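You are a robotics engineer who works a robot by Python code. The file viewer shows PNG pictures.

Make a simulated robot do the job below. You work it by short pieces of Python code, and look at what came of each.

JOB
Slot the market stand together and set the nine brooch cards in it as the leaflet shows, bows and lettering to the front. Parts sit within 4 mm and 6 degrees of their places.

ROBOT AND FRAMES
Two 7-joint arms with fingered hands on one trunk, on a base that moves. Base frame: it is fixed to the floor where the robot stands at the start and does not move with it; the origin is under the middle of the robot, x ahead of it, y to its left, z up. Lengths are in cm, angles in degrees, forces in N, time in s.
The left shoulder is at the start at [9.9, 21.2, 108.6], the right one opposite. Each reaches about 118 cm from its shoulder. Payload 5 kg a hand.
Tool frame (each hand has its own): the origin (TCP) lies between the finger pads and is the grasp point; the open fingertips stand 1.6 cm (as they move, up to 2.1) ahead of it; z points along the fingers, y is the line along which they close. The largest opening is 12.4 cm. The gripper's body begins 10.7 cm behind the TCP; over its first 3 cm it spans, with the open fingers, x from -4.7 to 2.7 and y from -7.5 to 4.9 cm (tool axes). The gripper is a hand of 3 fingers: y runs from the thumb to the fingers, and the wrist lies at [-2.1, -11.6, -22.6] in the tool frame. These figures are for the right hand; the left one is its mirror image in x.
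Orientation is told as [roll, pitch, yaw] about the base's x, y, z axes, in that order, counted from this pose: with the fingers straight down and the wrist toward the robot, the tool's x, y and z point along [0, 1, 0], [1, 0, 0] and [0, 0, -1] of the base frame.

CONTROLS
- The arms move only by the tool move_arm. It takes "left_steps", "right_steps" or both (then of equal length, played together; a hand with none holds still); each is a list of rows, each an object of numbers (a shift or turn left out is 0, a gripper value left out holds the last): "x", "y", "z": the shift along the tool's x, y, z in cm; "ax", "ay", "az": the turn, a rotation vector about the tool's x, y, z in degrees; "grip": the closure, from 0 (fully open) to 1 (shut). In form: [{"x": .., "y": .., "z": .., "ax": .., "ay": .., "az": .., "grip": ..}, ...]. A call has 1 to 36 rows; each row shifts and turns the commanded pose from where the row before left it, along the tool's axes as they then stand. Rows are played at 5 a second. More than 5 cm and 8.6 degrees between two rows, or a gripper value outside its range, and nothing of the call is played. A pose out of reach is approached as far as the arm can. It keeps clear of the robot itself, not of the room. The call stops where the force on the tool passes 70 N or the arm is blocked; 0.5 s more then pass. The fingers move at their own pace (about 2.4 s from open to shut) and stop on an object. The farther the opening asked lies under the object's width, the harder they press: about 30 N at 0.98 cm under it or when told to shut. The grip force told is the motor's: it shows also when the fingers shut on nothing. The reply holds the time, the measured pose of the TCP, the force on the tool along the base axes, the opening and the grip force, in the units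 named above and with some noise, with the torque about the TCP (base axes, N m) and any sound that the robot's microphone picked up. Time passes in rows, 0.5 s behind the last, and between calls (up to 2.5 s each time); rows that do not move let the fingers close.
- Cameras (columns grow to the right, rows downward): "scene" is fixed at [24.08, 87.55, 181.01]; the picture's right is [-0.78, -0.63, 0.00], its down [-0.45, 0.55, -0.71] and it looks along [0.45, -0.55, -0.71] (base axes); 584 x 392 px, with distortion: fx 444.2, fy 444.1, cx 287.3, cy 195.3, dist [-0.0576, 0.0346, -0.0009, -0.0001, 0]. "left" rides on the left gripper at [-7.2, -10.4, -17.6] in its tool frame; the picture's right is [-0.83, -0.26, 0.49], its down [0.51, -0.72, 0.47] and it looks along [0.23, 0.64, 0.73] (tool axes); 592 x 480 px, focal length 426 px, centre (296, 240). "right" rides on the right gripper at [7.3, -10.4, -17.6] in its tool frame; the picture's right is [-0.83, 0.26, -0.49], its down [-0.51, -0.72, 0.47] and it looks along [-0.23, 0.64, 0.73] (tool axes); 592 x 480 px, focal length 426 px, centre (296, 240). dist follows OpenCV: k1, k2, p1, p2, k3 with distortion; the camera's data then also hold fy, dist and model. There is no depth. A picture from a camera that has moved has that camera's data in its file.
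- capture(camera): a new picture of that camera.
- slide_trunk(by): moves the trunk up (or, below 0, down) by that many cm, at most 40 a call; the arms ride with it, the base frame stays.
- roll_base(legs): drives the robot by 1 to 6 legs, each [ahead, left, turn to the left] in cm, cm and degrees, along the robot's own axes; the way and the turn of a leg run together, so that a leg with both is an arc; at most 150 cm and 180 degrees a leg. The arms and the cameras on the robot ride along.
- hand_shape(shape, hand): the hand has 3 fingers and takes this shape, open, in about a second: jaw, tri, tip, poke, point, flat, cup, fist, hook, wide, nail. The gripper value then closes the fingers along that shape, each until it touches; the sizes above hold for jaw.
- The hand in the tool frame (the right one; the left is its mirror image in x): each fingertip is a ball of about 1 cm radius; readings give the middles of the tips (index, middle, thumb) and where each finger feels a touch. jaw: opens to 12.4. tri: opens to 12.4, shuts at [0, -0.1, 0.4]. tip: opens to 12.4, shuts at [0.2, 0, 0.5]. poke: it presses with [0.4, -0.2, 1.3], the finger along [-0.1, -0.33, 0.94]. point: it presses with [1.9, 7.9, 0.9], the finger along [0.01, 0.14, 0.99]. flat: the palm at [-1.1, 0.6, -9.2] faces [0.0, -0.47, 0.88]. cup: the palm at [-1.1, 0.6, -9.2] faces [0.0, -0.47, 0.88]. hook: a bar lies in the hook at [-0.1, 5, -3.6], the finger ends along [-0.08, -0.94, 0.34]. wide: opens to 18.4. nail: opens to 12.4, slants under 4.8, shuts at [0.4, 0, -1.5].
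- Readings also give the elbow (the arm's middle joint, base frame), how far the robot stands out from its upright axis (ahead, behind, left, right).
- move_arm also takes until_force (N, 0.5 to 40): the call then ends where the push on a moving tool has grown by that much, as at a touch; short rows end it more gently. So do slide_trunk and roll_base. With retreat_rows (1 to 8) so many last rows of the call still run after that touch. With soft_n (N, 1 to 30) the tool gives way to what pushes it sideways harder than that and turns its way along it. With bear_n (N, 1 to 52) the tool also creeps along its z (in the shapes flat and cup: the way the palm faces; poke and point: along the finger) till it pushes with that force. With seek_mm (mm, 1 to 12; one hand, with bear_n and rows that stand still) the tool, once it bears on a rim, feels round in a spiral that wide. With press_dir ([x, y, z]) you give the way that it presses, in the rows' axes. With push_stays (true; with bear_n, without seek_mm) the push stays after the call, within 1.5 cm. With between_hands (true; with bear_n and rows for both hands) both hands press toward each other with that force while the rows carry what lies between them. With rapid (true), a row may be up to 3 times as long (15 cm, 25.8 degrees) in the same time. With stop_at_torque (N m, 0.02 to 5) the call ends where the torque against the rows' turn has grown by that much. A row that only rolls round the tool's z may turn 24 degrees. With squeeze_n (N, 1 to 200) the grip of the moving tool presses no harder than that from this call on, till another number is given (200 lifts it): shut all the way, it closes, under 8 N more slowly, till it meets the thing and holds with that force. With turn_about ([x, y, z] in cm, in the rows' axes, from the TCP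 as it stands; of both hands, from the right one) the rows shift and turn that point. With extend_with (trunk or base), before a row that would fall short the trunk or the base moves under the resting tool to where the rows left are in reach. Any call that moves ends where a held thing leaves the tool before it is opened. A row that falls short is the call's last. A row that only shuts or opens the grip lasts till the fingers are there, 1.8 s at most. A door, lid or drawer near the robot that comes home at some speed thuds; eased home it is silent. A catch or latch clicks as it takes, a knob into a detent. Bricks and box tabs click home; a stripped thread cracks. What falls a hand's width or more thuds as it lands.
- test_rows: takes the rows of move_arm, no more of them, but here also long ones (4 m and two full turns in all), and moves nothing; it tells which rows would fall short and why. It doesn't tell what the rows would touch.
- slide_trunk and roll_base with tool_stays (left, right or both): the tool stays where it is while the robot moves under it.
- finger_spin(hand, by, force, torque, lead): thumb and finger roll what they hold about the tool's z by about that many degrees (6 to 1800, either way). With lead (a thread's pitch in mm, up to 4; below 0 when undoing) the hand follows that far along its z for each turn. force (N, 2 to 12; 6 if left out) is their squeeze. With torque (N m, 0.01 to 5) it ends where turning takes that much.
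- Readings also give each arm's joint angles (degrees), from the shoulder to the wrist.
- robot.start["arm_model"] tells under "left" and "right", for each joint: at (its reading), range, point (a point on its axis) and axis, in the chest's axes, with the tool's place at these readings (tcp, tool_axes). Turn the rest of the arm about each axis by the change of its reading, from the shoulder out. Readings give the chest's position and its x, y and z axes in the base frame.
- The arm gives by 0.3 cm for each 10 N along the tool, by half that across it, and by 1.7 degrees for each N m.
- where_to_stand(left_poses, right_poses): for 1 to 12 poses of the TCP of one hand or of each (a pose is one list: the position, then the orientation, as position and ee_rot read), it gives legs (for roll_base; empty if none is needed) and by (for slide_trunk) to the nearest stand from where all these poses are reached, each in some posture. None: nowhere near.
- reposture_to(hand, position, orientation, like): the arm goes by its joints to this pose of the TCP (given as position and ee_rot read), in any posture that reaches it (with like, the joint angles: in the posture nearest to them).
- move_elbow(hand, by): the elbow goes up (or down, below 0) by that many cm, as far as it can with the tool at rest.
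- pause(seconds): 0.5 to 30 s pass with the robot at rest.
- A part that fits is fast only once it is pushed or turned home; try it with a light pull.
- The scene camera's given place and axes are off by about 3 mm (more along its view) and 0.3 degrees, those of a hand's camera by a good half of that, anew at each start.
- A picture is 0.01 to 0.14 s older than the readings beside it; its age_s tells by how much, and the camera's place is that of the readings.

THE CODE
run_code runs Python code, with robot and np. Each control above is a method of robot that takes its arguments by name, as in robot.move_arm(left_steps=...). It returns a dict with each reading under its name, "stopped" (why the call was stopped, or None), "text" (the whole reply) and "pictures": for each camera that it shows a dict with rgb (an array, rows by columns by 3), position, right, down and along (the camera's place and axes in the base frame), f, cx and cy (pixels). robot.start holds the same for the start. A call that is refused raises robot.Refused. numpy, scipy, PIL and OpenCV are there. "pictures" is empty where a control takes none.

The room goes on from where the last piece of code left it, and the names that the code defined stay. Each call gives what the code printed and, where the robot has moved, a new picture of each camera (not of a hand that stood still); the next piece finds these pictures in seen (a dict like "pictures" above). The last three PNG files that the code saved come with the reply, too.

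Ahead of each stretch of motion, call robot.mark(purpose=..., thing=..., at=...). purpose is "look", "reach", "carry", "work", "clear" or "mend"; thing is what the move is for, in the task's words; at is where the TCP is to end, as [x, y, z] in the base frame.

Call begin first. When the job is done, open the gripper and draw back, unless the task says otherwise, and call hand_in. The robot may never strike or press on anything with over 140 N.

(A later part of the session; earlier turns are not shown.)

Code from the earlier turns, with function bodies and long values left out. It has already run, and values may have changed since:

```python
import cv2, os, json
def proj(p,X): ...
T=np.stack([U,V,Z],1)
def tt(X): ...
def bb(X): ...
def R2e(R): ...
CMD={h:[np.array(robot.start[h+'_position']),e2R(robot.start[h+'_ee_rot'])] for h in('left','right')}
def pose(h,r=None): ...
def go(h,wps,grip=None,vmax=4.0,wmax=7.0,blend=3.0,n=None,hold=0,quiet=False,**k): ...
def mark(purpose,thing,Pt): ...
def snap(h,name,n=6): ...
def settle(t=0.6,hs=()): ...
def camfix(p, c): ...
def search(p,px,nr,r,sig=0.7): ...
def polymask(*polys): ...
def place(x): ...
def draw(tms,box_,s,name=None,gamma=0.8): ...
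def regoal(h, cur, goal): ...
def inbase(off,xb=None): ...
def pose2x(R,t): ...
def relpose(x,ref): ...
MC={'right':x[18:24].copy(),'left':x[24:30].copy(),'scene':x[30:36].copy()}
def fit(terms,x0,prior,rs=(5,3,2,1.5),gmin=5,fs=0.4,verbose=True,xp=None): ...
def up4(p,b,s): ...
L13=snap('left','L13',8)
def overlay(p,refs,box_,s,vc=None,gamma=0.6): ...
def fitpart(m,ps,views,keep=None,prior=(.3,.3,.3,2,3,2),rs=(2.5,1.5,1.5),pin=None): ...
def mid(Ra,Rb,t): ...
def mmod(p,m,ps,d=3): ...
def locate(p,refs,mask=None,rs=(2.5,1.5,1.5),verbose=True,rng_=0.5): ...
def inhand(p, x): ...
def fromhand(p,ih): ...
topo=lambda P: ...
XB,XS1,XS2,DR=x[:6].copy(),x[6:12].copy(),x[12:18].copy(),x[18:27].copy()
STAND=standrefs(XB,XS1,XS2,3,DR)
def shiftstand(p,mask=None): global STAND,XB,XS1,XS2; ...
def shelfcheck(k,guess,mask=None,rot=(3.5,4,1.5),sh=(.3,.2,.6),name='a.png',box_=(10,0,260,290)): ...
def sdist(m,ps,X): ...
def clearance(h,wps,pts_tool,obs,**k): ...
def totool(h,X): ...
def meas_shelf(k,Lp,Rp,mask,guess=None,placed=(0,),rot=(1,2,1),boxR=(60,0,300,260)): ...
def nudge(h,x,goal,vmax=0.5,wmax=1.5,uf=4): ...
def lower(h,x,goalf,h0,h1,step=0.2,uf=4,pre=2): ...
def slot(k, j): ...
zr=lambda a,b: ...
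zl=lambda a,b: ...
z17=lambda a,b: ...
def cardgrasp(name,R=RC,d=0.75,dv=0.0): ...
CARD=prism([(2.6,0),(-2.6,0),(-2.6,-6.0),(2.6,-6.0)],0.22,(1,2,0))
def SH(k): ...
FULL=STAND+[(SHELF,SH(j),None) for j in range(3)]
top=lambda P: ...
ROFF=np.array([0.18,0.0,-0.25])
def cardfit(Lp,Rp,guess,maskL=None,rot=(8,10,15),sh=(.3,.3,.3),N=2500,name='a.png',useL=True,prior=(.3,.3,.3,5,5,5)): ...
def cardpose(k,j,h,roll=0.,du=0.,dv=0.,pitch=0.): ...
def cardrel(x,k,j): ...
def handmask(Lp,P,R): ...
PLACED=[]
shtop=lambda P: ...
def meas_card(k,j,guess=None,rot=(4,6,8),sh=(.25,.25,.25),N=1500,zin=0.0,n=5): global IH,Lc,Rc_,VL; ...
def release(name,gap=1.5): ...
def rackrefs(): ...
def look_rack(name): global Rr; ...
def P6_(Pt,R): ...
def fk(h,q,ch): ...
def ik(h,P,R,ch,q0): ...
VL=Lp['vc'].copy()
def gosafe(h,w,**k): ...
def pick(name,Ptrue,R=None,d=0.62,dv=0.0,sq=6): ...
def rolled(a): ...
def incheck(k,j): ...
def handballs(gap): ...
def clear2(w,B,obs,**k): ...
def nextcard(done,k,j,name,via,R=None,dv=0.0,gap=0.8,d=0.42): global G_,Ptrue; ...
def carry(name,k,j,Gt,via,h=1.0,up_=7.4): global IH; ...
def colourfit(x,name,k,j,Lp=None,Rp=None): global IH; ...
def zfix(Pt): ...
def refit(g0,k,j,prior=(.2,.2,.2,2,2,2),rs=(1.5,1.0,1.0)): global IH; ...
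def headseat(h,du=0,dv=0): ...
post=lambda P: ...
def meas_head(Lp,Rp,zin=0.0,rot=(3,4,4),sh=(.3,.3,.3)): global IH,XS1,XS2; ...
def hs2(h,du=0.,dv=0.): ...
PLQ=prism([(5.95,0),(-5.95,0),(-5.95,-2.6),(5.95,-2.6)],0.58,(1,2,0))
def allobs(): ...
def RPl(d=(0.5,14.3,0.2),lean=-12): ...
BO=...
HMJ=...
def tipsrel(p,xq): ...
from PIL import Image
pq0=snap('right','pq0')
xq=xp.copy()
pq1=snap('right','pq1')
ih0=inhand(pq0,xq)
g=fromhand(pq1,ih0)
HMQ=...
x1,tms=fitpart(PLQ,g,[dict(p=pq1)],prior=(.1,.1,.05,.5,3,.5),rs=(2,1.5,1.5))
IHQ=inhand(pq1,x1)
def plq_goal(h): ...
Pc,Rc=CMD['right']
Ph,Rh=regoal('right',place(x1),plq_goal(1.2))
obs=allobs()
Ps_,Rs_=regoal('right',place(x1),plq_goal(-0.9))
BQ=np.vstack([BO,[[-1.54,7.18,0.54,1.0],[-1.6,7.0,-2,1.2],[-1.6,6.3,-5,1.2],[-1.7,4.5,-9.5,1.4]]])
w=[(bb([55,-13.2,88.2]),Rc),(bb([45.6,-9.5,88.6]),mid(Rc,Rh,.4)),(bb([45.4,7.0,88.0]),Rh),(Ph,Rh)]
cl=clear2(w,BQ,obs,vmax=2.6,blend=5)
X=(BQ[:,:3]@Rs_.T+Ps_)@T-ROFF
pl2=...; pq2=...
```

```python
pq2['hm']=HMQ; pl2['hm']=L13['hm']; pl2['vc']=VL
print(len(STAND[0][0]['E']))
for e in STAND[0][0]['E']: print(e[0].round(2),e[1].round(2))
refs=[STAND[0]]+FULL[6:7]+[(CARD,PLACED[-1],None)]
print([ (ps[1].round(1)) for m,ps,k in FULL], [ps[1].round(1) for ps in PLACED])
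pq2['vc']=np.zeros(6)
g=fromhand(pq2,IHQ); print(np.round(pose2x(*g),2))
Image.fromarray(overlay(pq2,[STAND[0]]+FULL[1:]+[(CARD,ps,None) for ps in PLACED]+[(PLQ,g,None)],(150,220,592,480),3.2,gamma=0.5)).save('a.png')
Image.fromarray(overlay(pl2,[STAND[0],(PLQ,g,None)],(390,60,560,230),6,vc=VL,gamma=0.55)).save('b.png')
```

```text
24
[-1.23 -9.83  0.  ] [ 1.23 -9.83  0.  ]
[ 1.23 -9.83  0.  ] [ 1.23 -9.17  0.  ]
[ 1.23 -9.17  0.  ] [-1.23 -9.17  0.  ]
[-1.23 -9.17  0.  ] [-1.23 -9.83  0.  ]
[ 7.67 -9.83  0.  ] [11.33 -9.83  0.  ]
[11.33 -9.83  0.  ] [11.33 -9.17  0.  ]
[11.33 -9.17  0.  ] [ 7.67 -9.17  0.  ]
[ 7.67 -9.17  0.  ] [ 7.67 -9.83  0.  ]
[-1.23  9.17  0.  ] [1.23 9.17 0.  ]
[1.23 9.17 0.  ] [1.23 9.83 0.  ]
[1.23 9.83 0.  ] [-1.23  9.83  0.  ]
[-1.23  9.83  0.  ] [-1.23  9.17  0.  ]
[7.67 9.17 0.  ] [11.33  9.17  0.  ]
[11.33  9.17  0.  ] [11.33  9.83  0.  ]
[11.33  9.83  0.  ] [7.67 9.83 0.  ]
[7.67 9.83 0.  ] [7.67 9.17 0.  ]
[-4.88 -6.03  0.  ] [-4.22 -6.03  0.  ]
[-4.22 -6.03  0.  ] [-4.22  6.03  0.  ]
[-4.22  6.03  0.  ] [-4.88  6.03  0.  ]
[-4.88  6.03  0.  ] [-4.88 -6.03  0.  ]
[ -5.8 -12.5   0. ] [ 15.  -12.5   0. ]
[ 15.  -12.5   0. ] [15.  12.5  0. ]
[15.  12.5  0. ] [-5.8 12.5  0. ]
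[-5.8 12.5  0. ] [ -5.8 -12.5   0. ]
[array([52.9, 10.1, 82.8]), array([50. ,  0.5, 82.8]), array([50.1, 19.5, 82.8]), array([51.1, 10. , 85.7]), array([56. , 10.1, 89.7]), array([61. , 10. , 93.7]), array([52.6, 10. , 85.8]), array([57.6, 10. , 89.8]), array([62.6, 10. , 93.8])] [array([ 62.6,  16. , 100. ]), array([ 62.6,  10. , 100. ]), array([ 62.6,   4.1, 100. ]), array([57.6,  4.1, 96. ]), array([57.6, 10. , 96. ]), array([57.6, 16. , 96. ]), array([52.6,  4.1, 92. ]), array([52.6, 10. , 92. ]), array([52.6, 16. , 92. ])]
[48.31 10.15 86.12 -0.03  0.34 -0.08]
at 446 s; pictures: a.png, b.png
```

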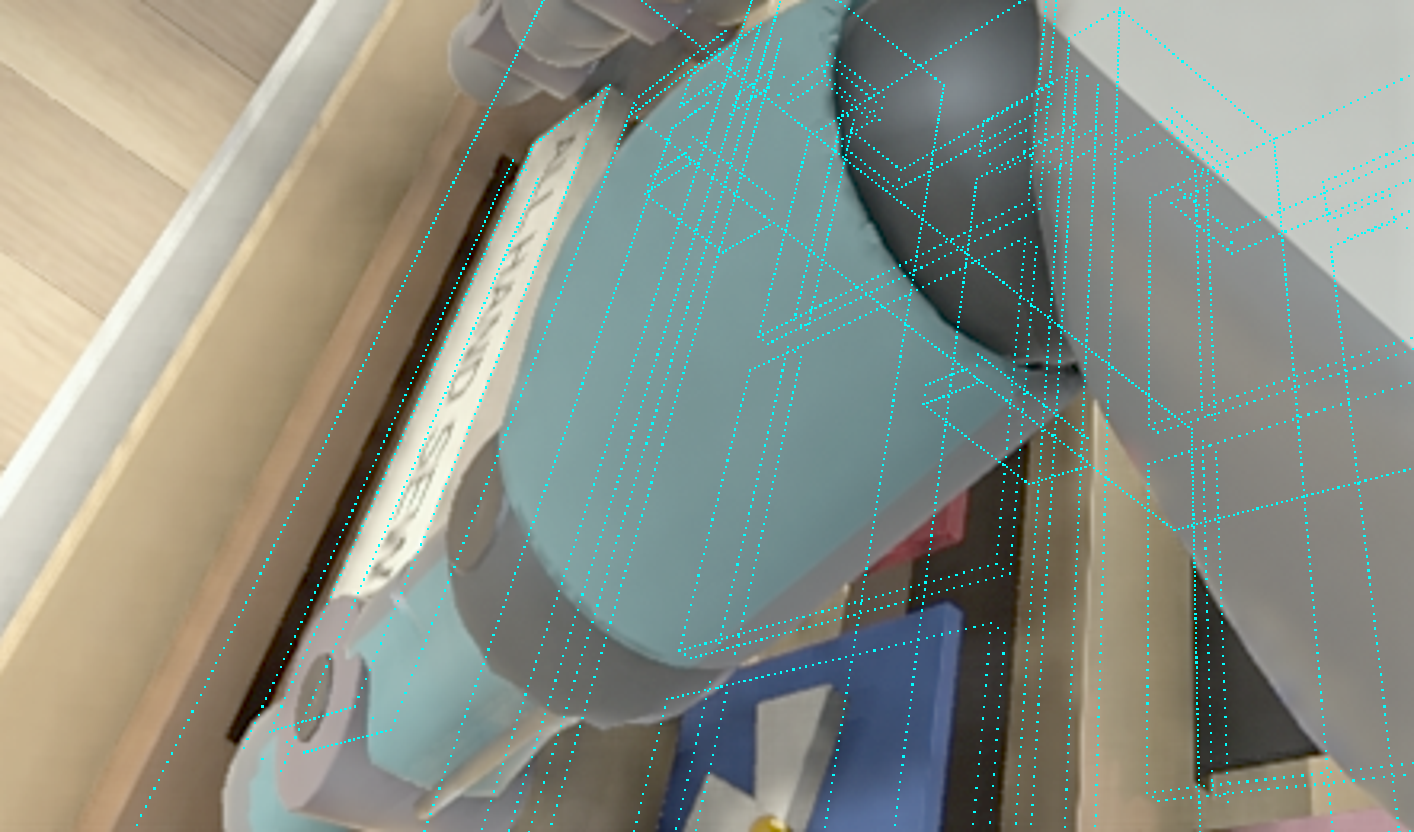

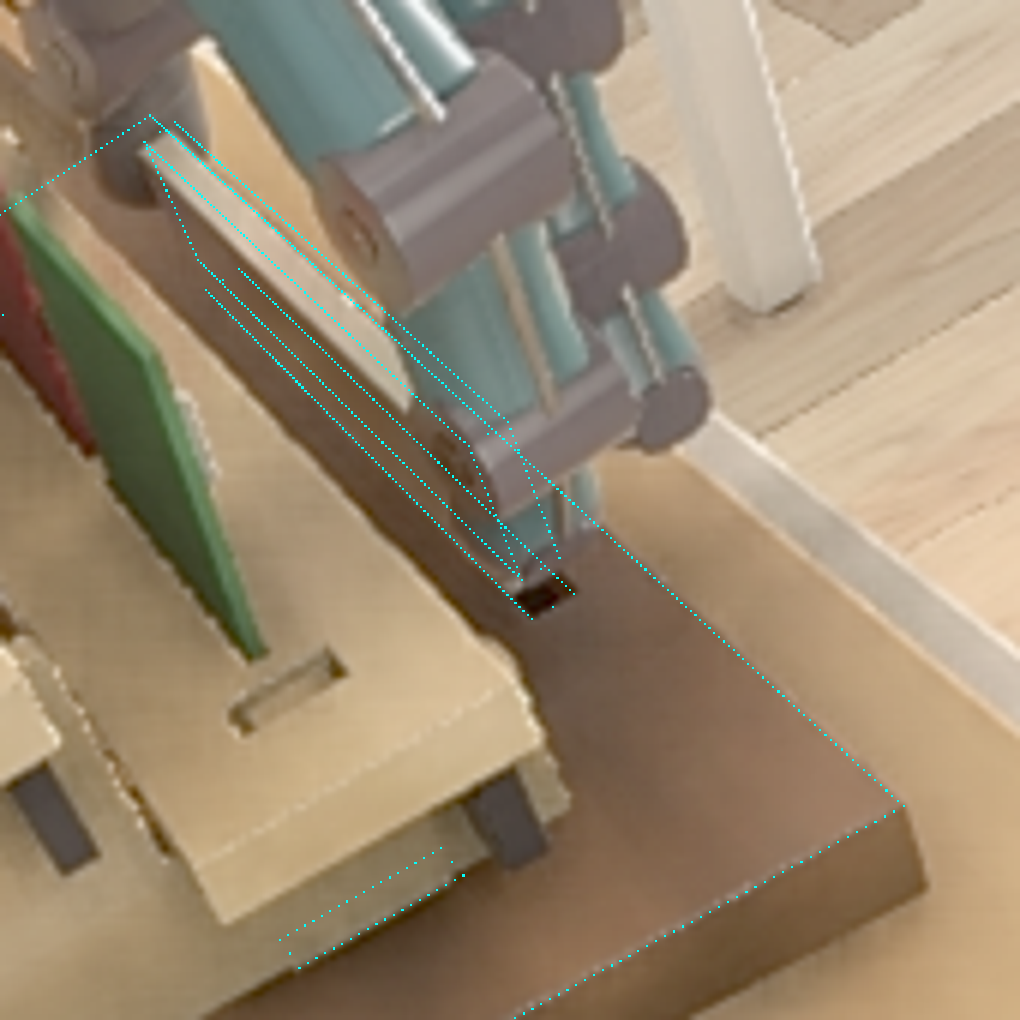

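```python
HMQ2=HMQ.copy(); cv2.fillPoly(HMQ2,[np.array([(322,480),(326,454),(345,450),(368,443),(384,430),(487,346),(515,395),(540,437),(580,480)],np.int32)],0)
pq2['hm']=HMQ2
from scipy.optimize import least_squares
def plq_joint(Rp,Lp,vc0,show_=True,rs=(3,2,1.5),prior=(.3,.3,.3,.5,.5,.5)):
    Rp['sq']=True; Lp['sq']=True
    def ppose(x):
        q=dict(Rp); q['vc']=x[:6]; return fromhand(q,IHQ)
    pm=mmod(dict(Rp,vc=np.array(vc0)),PLQ,ppose(np.array(vc0)),2)
    cm=np.max([mmod(dict(Rp,vc=np.array(vc0)),CARD,ps,3) for ps in PLACED[3:]],0)
    camR=lambda x:MC['right']+x[:6]
    terms=[dict(p=Rp,m=STAND[0][0],pose=lambda x:STAND[0][1],cam=camR,mask=pm,keep=lambda P:(P[:,0]<-4.25)&(P[:,0]>-5)&(abs(P[:,1])<6.1),gmin=2,w=1.5),
           dict(p=Rp,m=FULL[7][0],pose=lambda x:FULL[7][1],cam=camR,mask=cm,keep=lambda P:P[:,0]<-1,gmin=3),
           dict(p=Rp,m=CARD,pose=lambda x:PLACED[6],cam=camR,keep=lambda P:P[:,2]>-4,w=0.4),
           dict(p=Lp,m=PLQ,pose=ppose,cam=lambda x:MC['left']+VL,mask=Lp['fm'],keep=lambda P:P[:,2]>-0.05,w=1.0)]
    x,sd=fit(terms,np.array(vc0,float),prior,rs=rs,xp=np.zeros(6))
    Rp['vc']=x; xx=np.array(pose2x(*ppose(x))); print('vc',x,'sd',sd); print('plaque',xx,'rel slot',relpose(xx,plq_goal(0)))
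    if show_:
        draw(terms[:3]+[dict(p=Rp,m=PLQ,fin=(*ppose(x),camfix(Rp,MC['right']+x)))],(190,235,570,480),3.6,'a.png',gamma=0.5)
        draw([terms[3],dict(p=Lp,m=STAND[0][0],fin=(*STAND[0][1],camfix(Lp,MC['left']+VL)))],(400,70,510,180),9,'b.png',gamma=0.55)
    return xx,terms
# rough start from hand-picked points
Rb,tb=STAND[0][1]; Rk,tk=PLACED[6]
print(CARD['poly'])
pts=np.array([tb+Rb@[-4.88,6.03,0],tb+Rb@[-4.88,-6.03,0],tk+Rk@np.array([-0.12,max(np.array(CARD['poly'])[:,0]),0])])
px=np.array([(306.7,267.9),(220.8,450.1),(444.8,407.9)])
s=least_squares(lambda x:np.r_[((proj(camfix(pq2,MC['right']+x),bb(pts))-px)*np.array([[1],[1],[.4]])).ravel(),x/np.array([.3,.3,.3,.5,.5,.5])],np.zeros(6)); print(s.x,s.fun)
pl2['fm']=polymask([(446,105),(456,117),(457,125),(458,138),(470,175),(520,175),(520,60),(440,60),(428,75)])
x2,tms=plq_joint(pq2,pl2,s.x)
```

```text
[[ 2.6  0. ]
 [-2.6  0. ]
 [-2.6 -6. ]
 [ 2.6 -6. ]]
[ 0.34  0.03 -0.23 -0.08 -0.15  0.1 ] [-0.95  0.47 -0.   -0.73  1.69  0.82  1.12  0.1  -0.77 -0.15 -0.3   0.19]
n [49, 12, 15, 75] med|e| [0.07, 1.15, 0.19, 0.12]
vc [ 0.39  0.   -0.07 -0.33 -0.34  0.03] sd [0.08 0.09 0.05 0.21 0.16 0.15]
plaque [48.57 10.09 86.26 -0.49  0.48 -0.11] rel slot (array([0.26, 0.01, 0.87]), array([-0.38,  0.55,  0.01]))
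at 446 s; pictures: a.png, b.png
```

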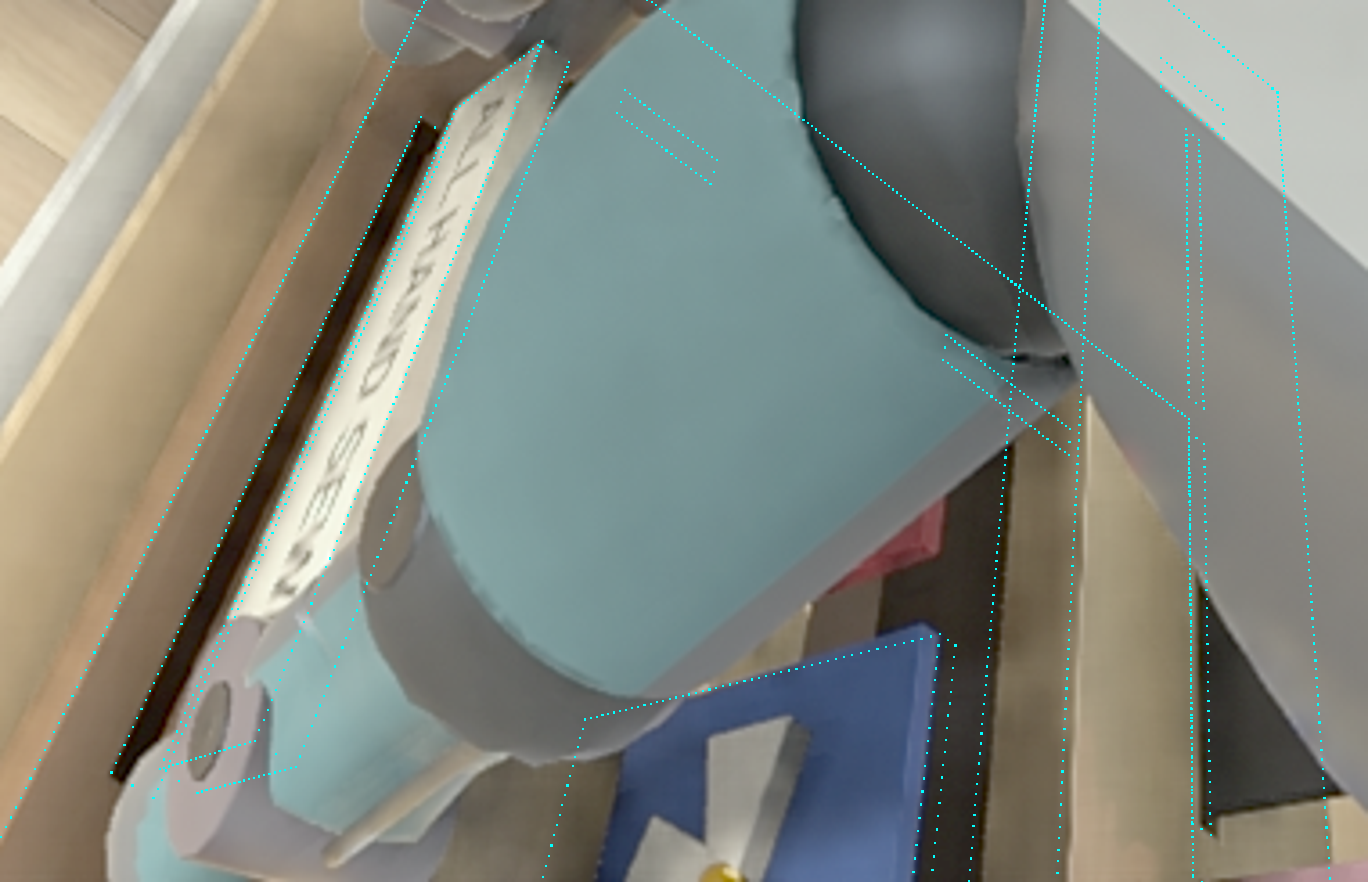

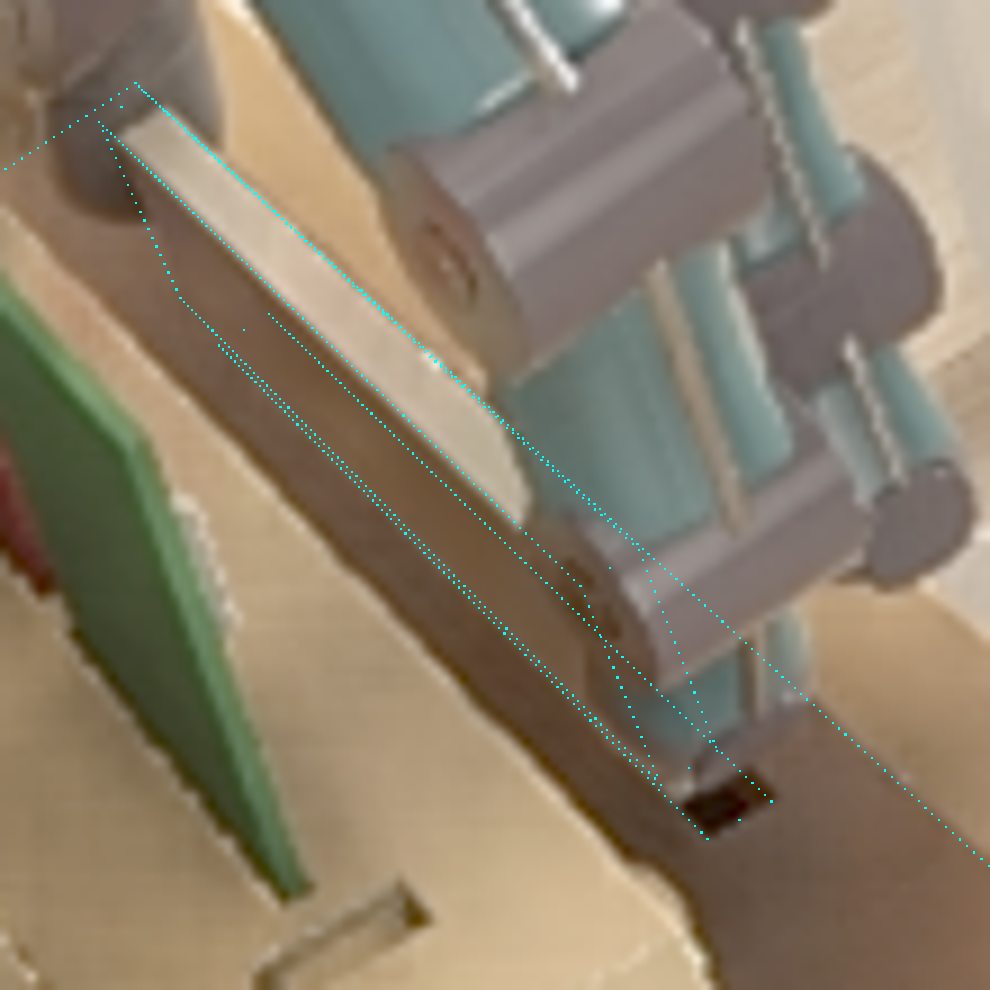

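```python
def plq_joint(Rp,Lp,vc0,show_=True,rs=(3.5,2.5,1.5),prior=(.3,.3,.3,.4,.4,.4),card=False):
    Rp['sq']=True; Lp['sq']=True
    def ppose(x):
        q=dict(Rp); q['vc']=x[:6]; return fromhand(q,IHQ)
    pm=mmod(dict(Rp,vc=np.array(vc0)),PLQ,ppose(np.array(vc0)),1)
    cm=np.max([mmod(dict(Rp,vc=np.array(vc0)),CARD,ps,3) for ps in PLACED[3:]],0)
    camR=lambda x:MC['right']+x[:6]
    B0=STAND[0]
    terms=[dict(p=Rp,m=B0[0],pose=lambda x:B0[1],cam=camR,mask=pm,keep=lambda P:(P[:,0]<-4.87)&(P[:,0]>-5)&(abs(P[:,1])<6.0),gmin=2,w=1.0),
           dict(p=Rp,m=B0[0],pose=lambda x:B0[1],cam=camR,keep=lambda P:(P[:,0]>-4.87)&(P[:,0]<-4.62)&(abs(abs(P[:,1])-6.03)<0.01),gmin=2,w=1.5,ds=0.04),
           dict(p=Rp,m=FULL[7][0],pose=lambda x:FULL[7][1],cam=camR,mask=cm,keep=lambda P:(P[:,0]<-1)&(P[:,2]<0.1),gmin=3,w=0.7),
           dict(p=Lp,m=PLQ,pose=ppose,cam=lambda x:MC['left']+VL,mask=Lp['fm'],keep=lambda P:(P[:,2]>-0.05)&(P[:,1]>-5.9),w=0.8),
           dict(p=Lp,m=PLQ,pose=ppose,cam=lambda x:MC['left']+VL,keep=lambda P:(P[:,2]>-0.05)&(P[:,1]<-5.94),w=1.0,ds=0.04)]
    x,sd=fit(terms,np.array(vc0,float),prior,rs=rs,xp=np.zeros(6))
    Rp['vc']=x; xx=np.array(pose2x(*ppose(x))); print('vc',x,'sd',sd); print('plaque',xx,'rel slot',relpose(xx,plq_goal(0)))
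    print('bottom centre rel slot',plq_goal(0)[0].T@(place(xx)[0]@[0,0,-2.6]+xx[:3]-inbase([-4.55,0,0])[1]))
    if show_:
        c=camfix(Rp,MC['right']+x)
        draw([terms[0],terms[2],dict(p=Rp,m=PLQ,fin=(*ppose(x),c)),dict(p=Rp,m=CARD,fin=(*PLACED[6],c))],(190,235,570,480),3.6,'a.png',gamma=0.5)
        draw([terms[3],dict(p=Lp,m=STAND[0][0],fin=(*STAND[0][1],camfix(Lp,MC['left']+VL)))],(400,70,510,180),9,'b.png',gamma=0.55)
        Image.fromarray(np.hstack([draw([terms[0],dict(p=Rp,m=PLQ,fin=(*ppose(x),c))],b,14,gamma=0.5) for b in [(295,240,350,290),(205,420,260,470)]])).save('c.png')
    return xx,terms
x2,tms=plq_joint(pq2,pl2,s.x)
```

```text
n [48, 0, 16, 75, 1] med|e| [0.11, None, 2.28, 0.14, 2.0]
vc [ 0.21  0.   -0.02 -0.36 -0.01 -0.22] sd [0.16 0.2  0.21 0.29 0.27 0.25]
plaque [48.56 10.1  86.21 -0.37  0.07 -0.1 ] rel slot (array([0.25, 0.02, 0.82]), array([-0.26,  0.15,  0.02]))
bottom centre rel slot [0.24 0.01 0.82]
at 446 s; pictures: a.png, b.png, c.png
```

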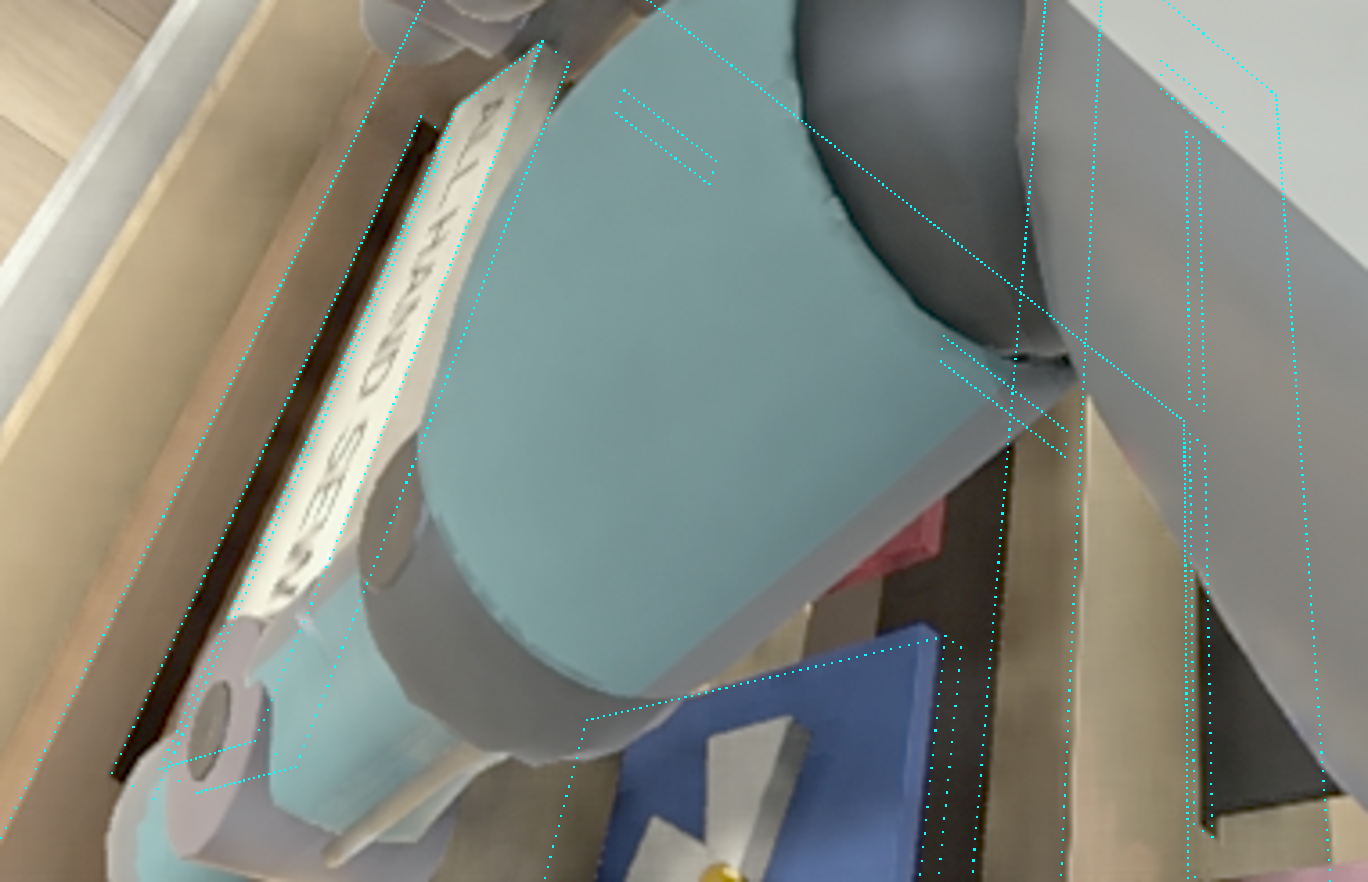

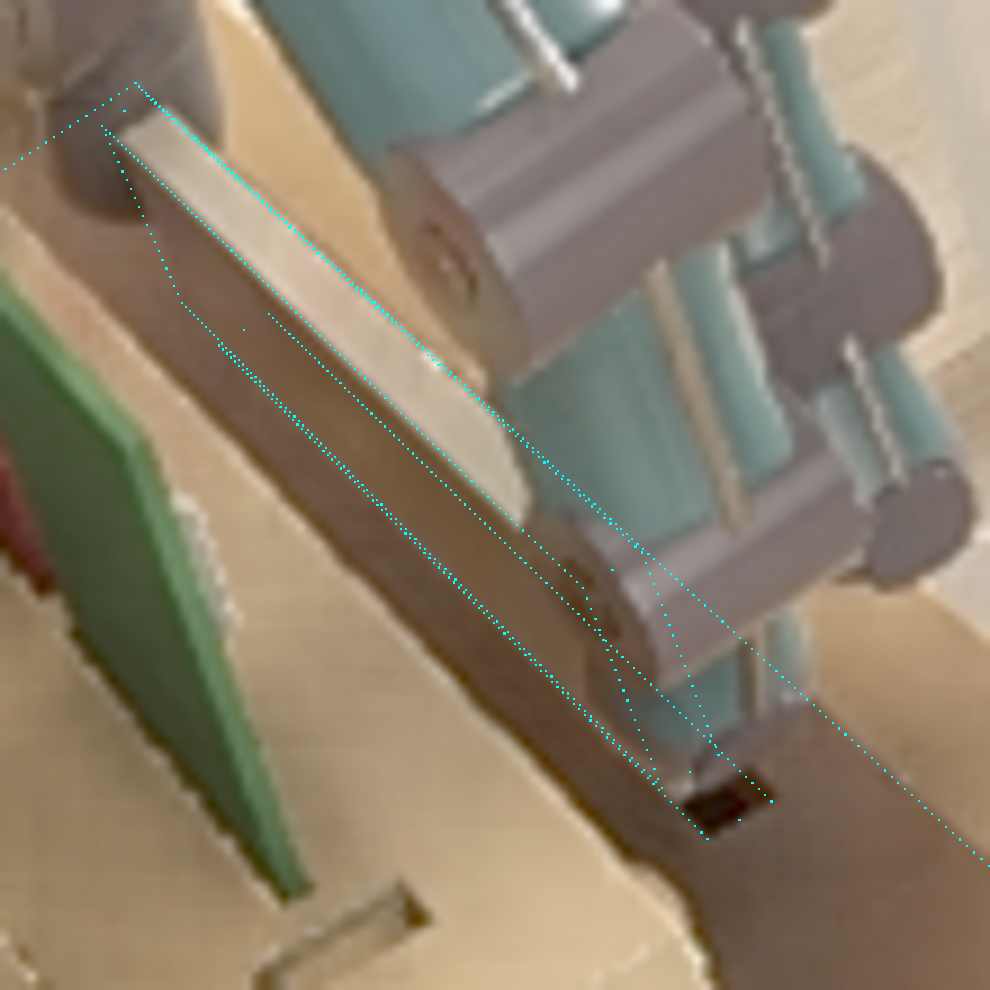

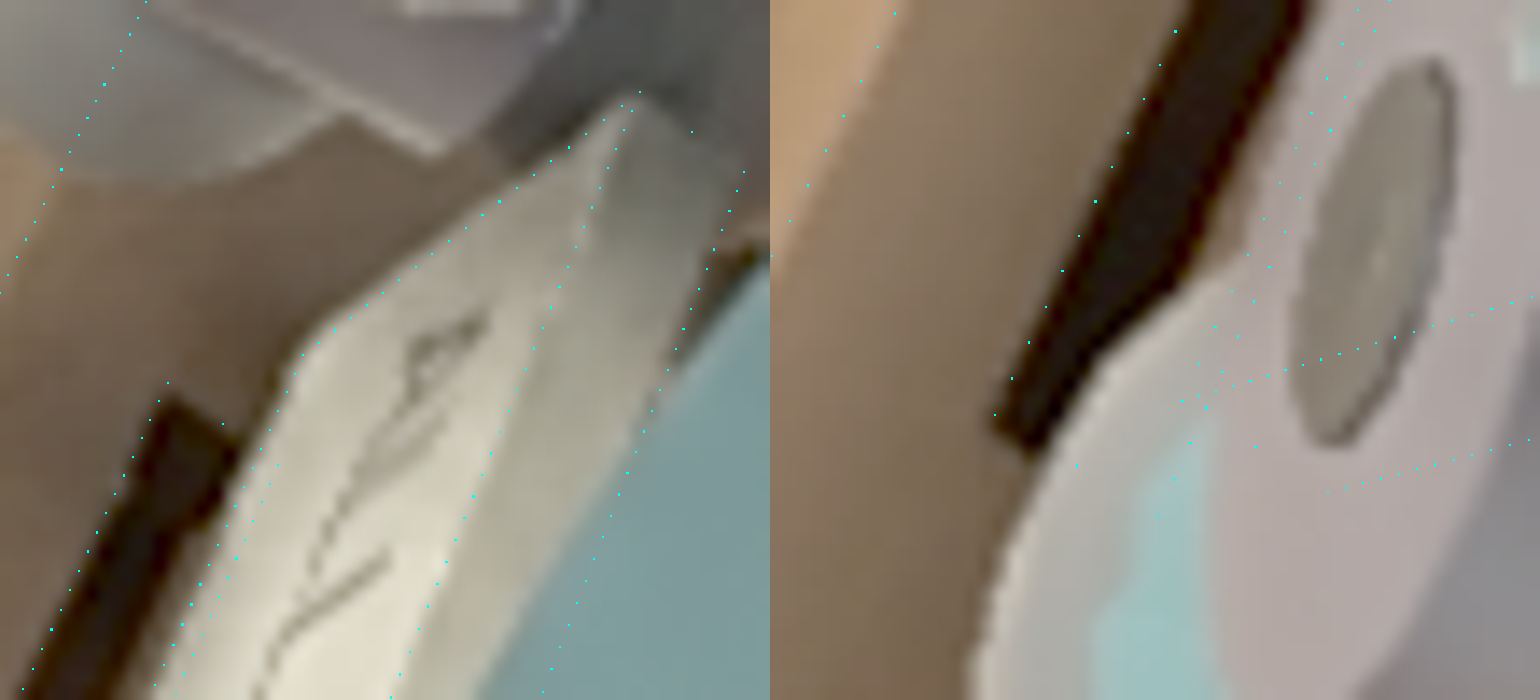

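```python
def seg(a,b,n): 
    a,b=np.array(a,float),np.array(b,float); return a+(b-a)*np.linspace(0,1,n)[:,None],np.tile((b-a)/np.linalg.norm(b-a),(n,1))
def plq_joint(Rp,Lp,vc0,show_=True,rs=(3.5,2.5,1.5),prior=np.array((.3,.3,.3,.4,.4,.4)),yl=(-5.7,1.5),xe=(-4.8,-4.55),ys=(-5.5,5.7),shelf=True):
    Rp['sq']=True; Lp['sq']=True; B0=STAND[0][1]
    def ppose(x):
        q=dict(Rp); q['vc']=x[:6]; return fromhand(q,IHQ)
    cR=lambda x:camfix(Rp,MC['right']+x[:6]); cL=lambda x:camfix(Lp,MC['left']+VL)
    S=[('slot front',Rp,cR,lambda x:B0,seg([-4.88,ys[0],0],[-4.88,ys[1],0],30),0.7),
       ('slot +v end',Rp,cR,lambda x:B0,seg([xe[0],6.03,0],[xe[1],6.03,0],4),1.3),
       ('slot -v end',Rp,cR,lambda x:B0,seg([-4.83,-6.03,0],[-4.75,-6.03,0],3),1.3),
       ('plq top rear',Lp,cL,ppose,seg([.29,yl[0],0],[.29,yl[1],0],20),0.7),
       ('plq top front',Lp,cL,ppose,seg([-.29,yl[0],0],[-.29,yl[1]-1.5,0],20),0.4),
       ('plq -v end',Lp,cL,ppose,seg([-.15,-5.95,0],[.15,-5.95,0],4),0.8)]
    x=np.array(vc0,float)
    for r in rs:
        O=[]
        for nm,p,c,ps,(P,D),w in S:
            R,t=ps(x); px=proj(c(x),bb(P@R.T+t)); d=proj(c(x),bb((P+.05*D)@R.T+t))-px; d/=np.linalg.norm(d,axis=1)[:,None]; nr=np.stack([d[:,1],-d[:,0]],1)
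            s_,g=search(p,px,nr,r); O.append((px+s_[:,None]*nr,nr,g>2))
        def res(x,split=False):
            out=[]
            for (nm,p,c,ps,(P,D),w),(q,nr,ok) in zip(S,O):
                R,t=ps(x); e=(((proj(c(x),bb(P@R.T+t))-q)*nr).sum(1))[ok]; out.append(e if split else w*np.sign(e)*np.sqrt(np.log1p(e**2))/0.6)
            return out if split else np.concatenate(out+[x/prior])
        sol=least_squares(res,x); x=sol.x
    print([(s_[0],len(e),round(float(np.median(e)),2) if len(e) else None) for s_,e in zip(S,res(x,True))])
    Rp['vc']=x; xx=np.array(pose2x(*ppose(x))); print('vc',x); print('plaque',xx,'rel slot',relpose(xx,plq_goal(0)))
    C=np.linalg.inv(sol.jac.T@sol.jac); bc=lambda x:ppose(x)[0]@[0,0,-2.6]+ppose(x)[1]
    J=np.stack([(bc(x+1e-3*e)-bc(x))/1e-3 for e in np.eye(6)],1)
    print('bottom centre rel slot',B0[0].T@(bc(x)-inbase([-4.55,0,0])[1]),'sd',np.sqrt(np.diag(J@C@J.T)))
    if show_:
        c=cR(x); tb_=dict(p=Rp,m=STAND[0][0],fin=(*B0,c)); tq=dict(p=Rp,m=PLQ,fin=(*ppose(x),c))
        draw([tb_,tq,dict(p=Rp,m=FULL[7][0],fin=(*FULL[7][1],c)),dict(p=Rp,m=CARD,fin=(*PLACED[6],c))],(190,235,570,480),3.6,'a.png',gamma=0.5)
        draw([dict(p=Lp,m=PLQ,fin=(*ppose(x),cL(x))),dict(p=Lp,m=STAND[0][0],fin=(*B0,cL(x)))],(400,70,510,180),9,'b.png',gamma=0.55)
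    return xx
x2=plq_joint(pq2,pl2,pq2['vc'])
```

```text
[('slot front', 30, -0.11), ('slot +v end', 4, -0.06), ('slot -v end', 3, -0.02), ('plq top rear', 20, -0.19), ('plq top front', 20, -0.36), ('plq -v end', 4, -1.13)]
vc [ 0.08 -0.03  0.07 -0.41  0.28 -0.46]
plaque [48.55 10.17 86.16 -0.27 -0.29 -0.09] rel slot (array([0.24, 0.09, 0.77]), array([-0.16, -0.21,  0.03]))
bottom centre rel slot [0.25 0.08 0.77] sd [0.01 0.02 0.03]
at 446 s; pictures: a.png, b.png
```

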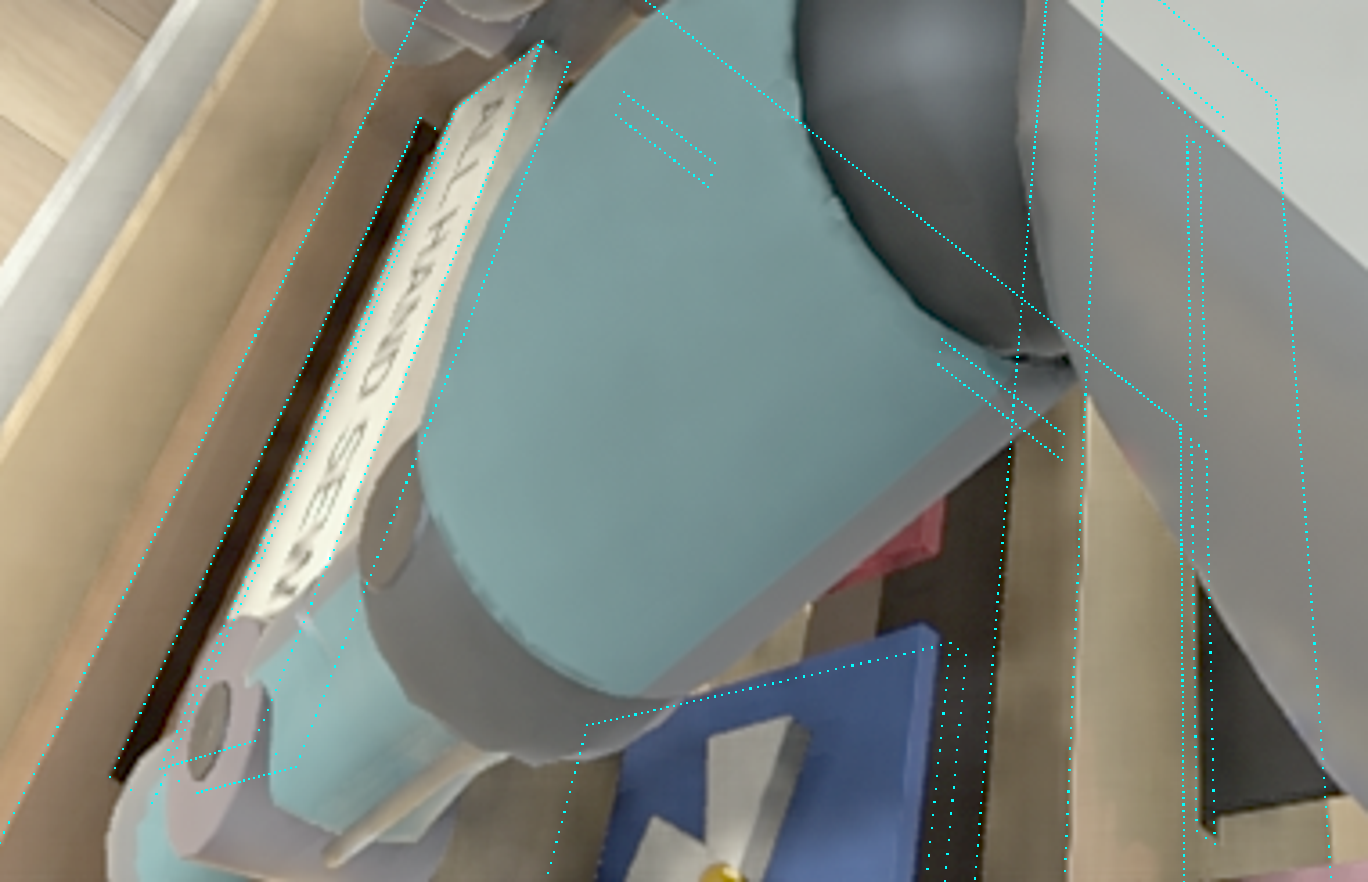

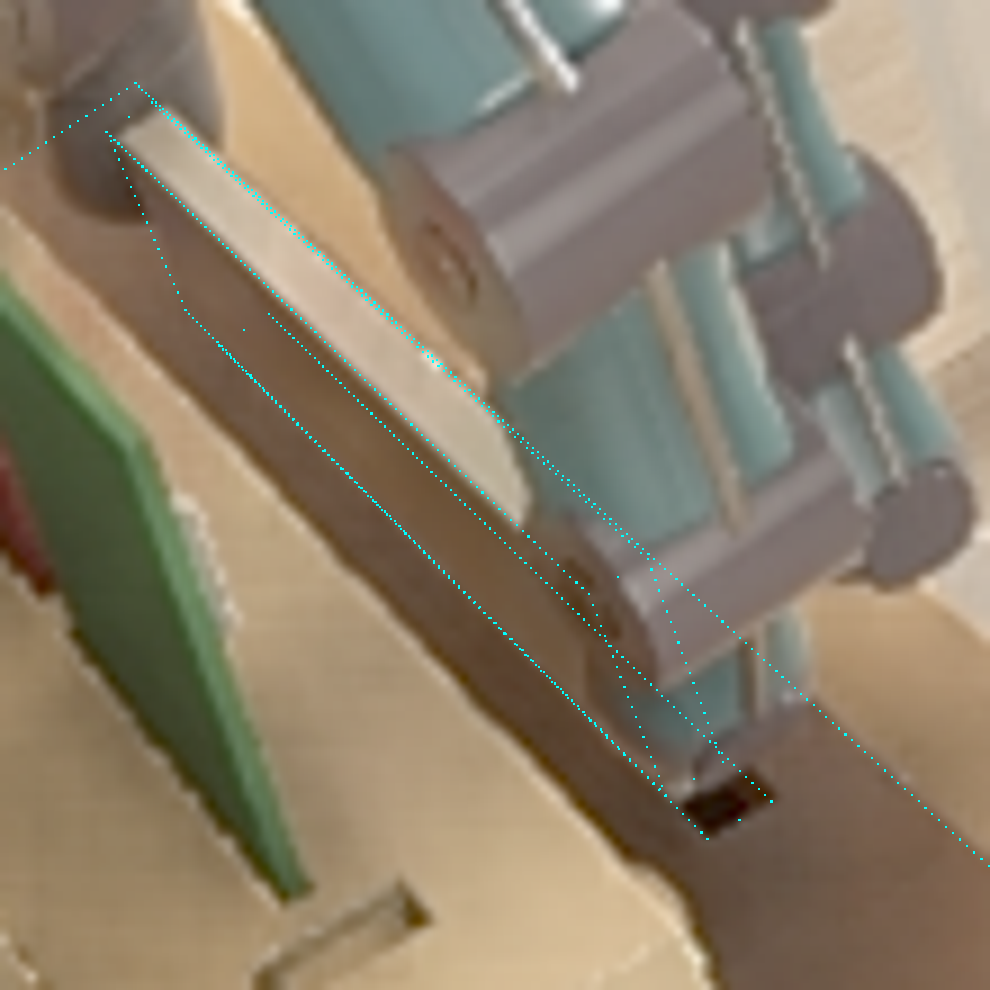

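```python
Pc,Rc=CMD['right']; d=np.array([-0.25,-0.11,-0.5])
mark('carry','plaque',tt(pose('right')[0])+[-0.25,-0.11,-1.7])
P_before=tt(pose('right')[0])
r=go('right',[(Pc+bb(d),Rc)],vmax=0.4,until_force=4); r=settle(0.5,('right',)); print('moved',tt(pose('right')[0])-P_before)
pq3=snap('right','pq3'); pl3=snap('left','pl3'); pq3['hm']=HMQ2; pl3['hm']=L13['hm']; pl3['vc']=VL
x3=plq_joint(pq3,pl3,pq2['vc'],xe=(-4.82,-4.72),ys=(-5.0,5.7))
Image.fromarray(np.hstack([up4(dict(rgb=(255*(pq3['rgb']/255.)**.55).astype(np.uint8)),b,10) for b in [(280,240,350,330),(205,380,275,470)]])).save('c.png')
```

```text
t 447.3 stopped None
  right T [47.48  9.59 85.29] eT [-1.1 -1.  96.2] F [ 0.1   0.75 -0.8 ] M [-0.    0.01 -0.01] gap 11.66 gf 7.4 q [42.8, 30.3, -38.6, 105.9, 63.5, -75.4, -37.2]
  > right_touch: [-, [-1.42, 6.26, 0.47], [0.04, -5.6, -0.39]]
  > right joints allow a turn about the tool's z of: [170.0, -170.0]
   err T [ 0.25 -0.03 -0.42] [ 0.11 -0.05  0.08]
t 447.8 stopped None
  right T [47.48  9.59 85.3 ] eT [-1.1 -0.9 96.2] F [ 0.96  0.27 -1.1 ] M [0.01 0.01 0.  ] gap 11.66 gf 8.6 q [42.8, 30.3, -38.6, 105.9, 63.5, -75.4, -37.2]
  > right_touch: [-, [-1.34, 6.21, 0.33], [0.02, -5.61, -0.24]]
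moved [-0.16 -0.26 -0.52]
[('slot front', 30, 0.14), ('slot +v end', 4, 0.25), ('slot -v end', 2, -0.24), ('plq top rear', 20, 0.24), ('plq top front', 20, -0.28), ('plq -v end', 4, -0.01)]
vc [ 0.12  0.25 -0.01  0.6   0.03  0.07]
plaque [48.26 10.06 85.61  0.4   0.53  0.13] rel slot (array([-0.05, -0.02,  0.22]), array([0.51, 0.61, 0.25]))
bottom centre rel slot [-0.08  0.    0.22] sd [0.01 0.02 0.02]
at 448 s; pictures: scene, right, a.png, b.png, c.png
```

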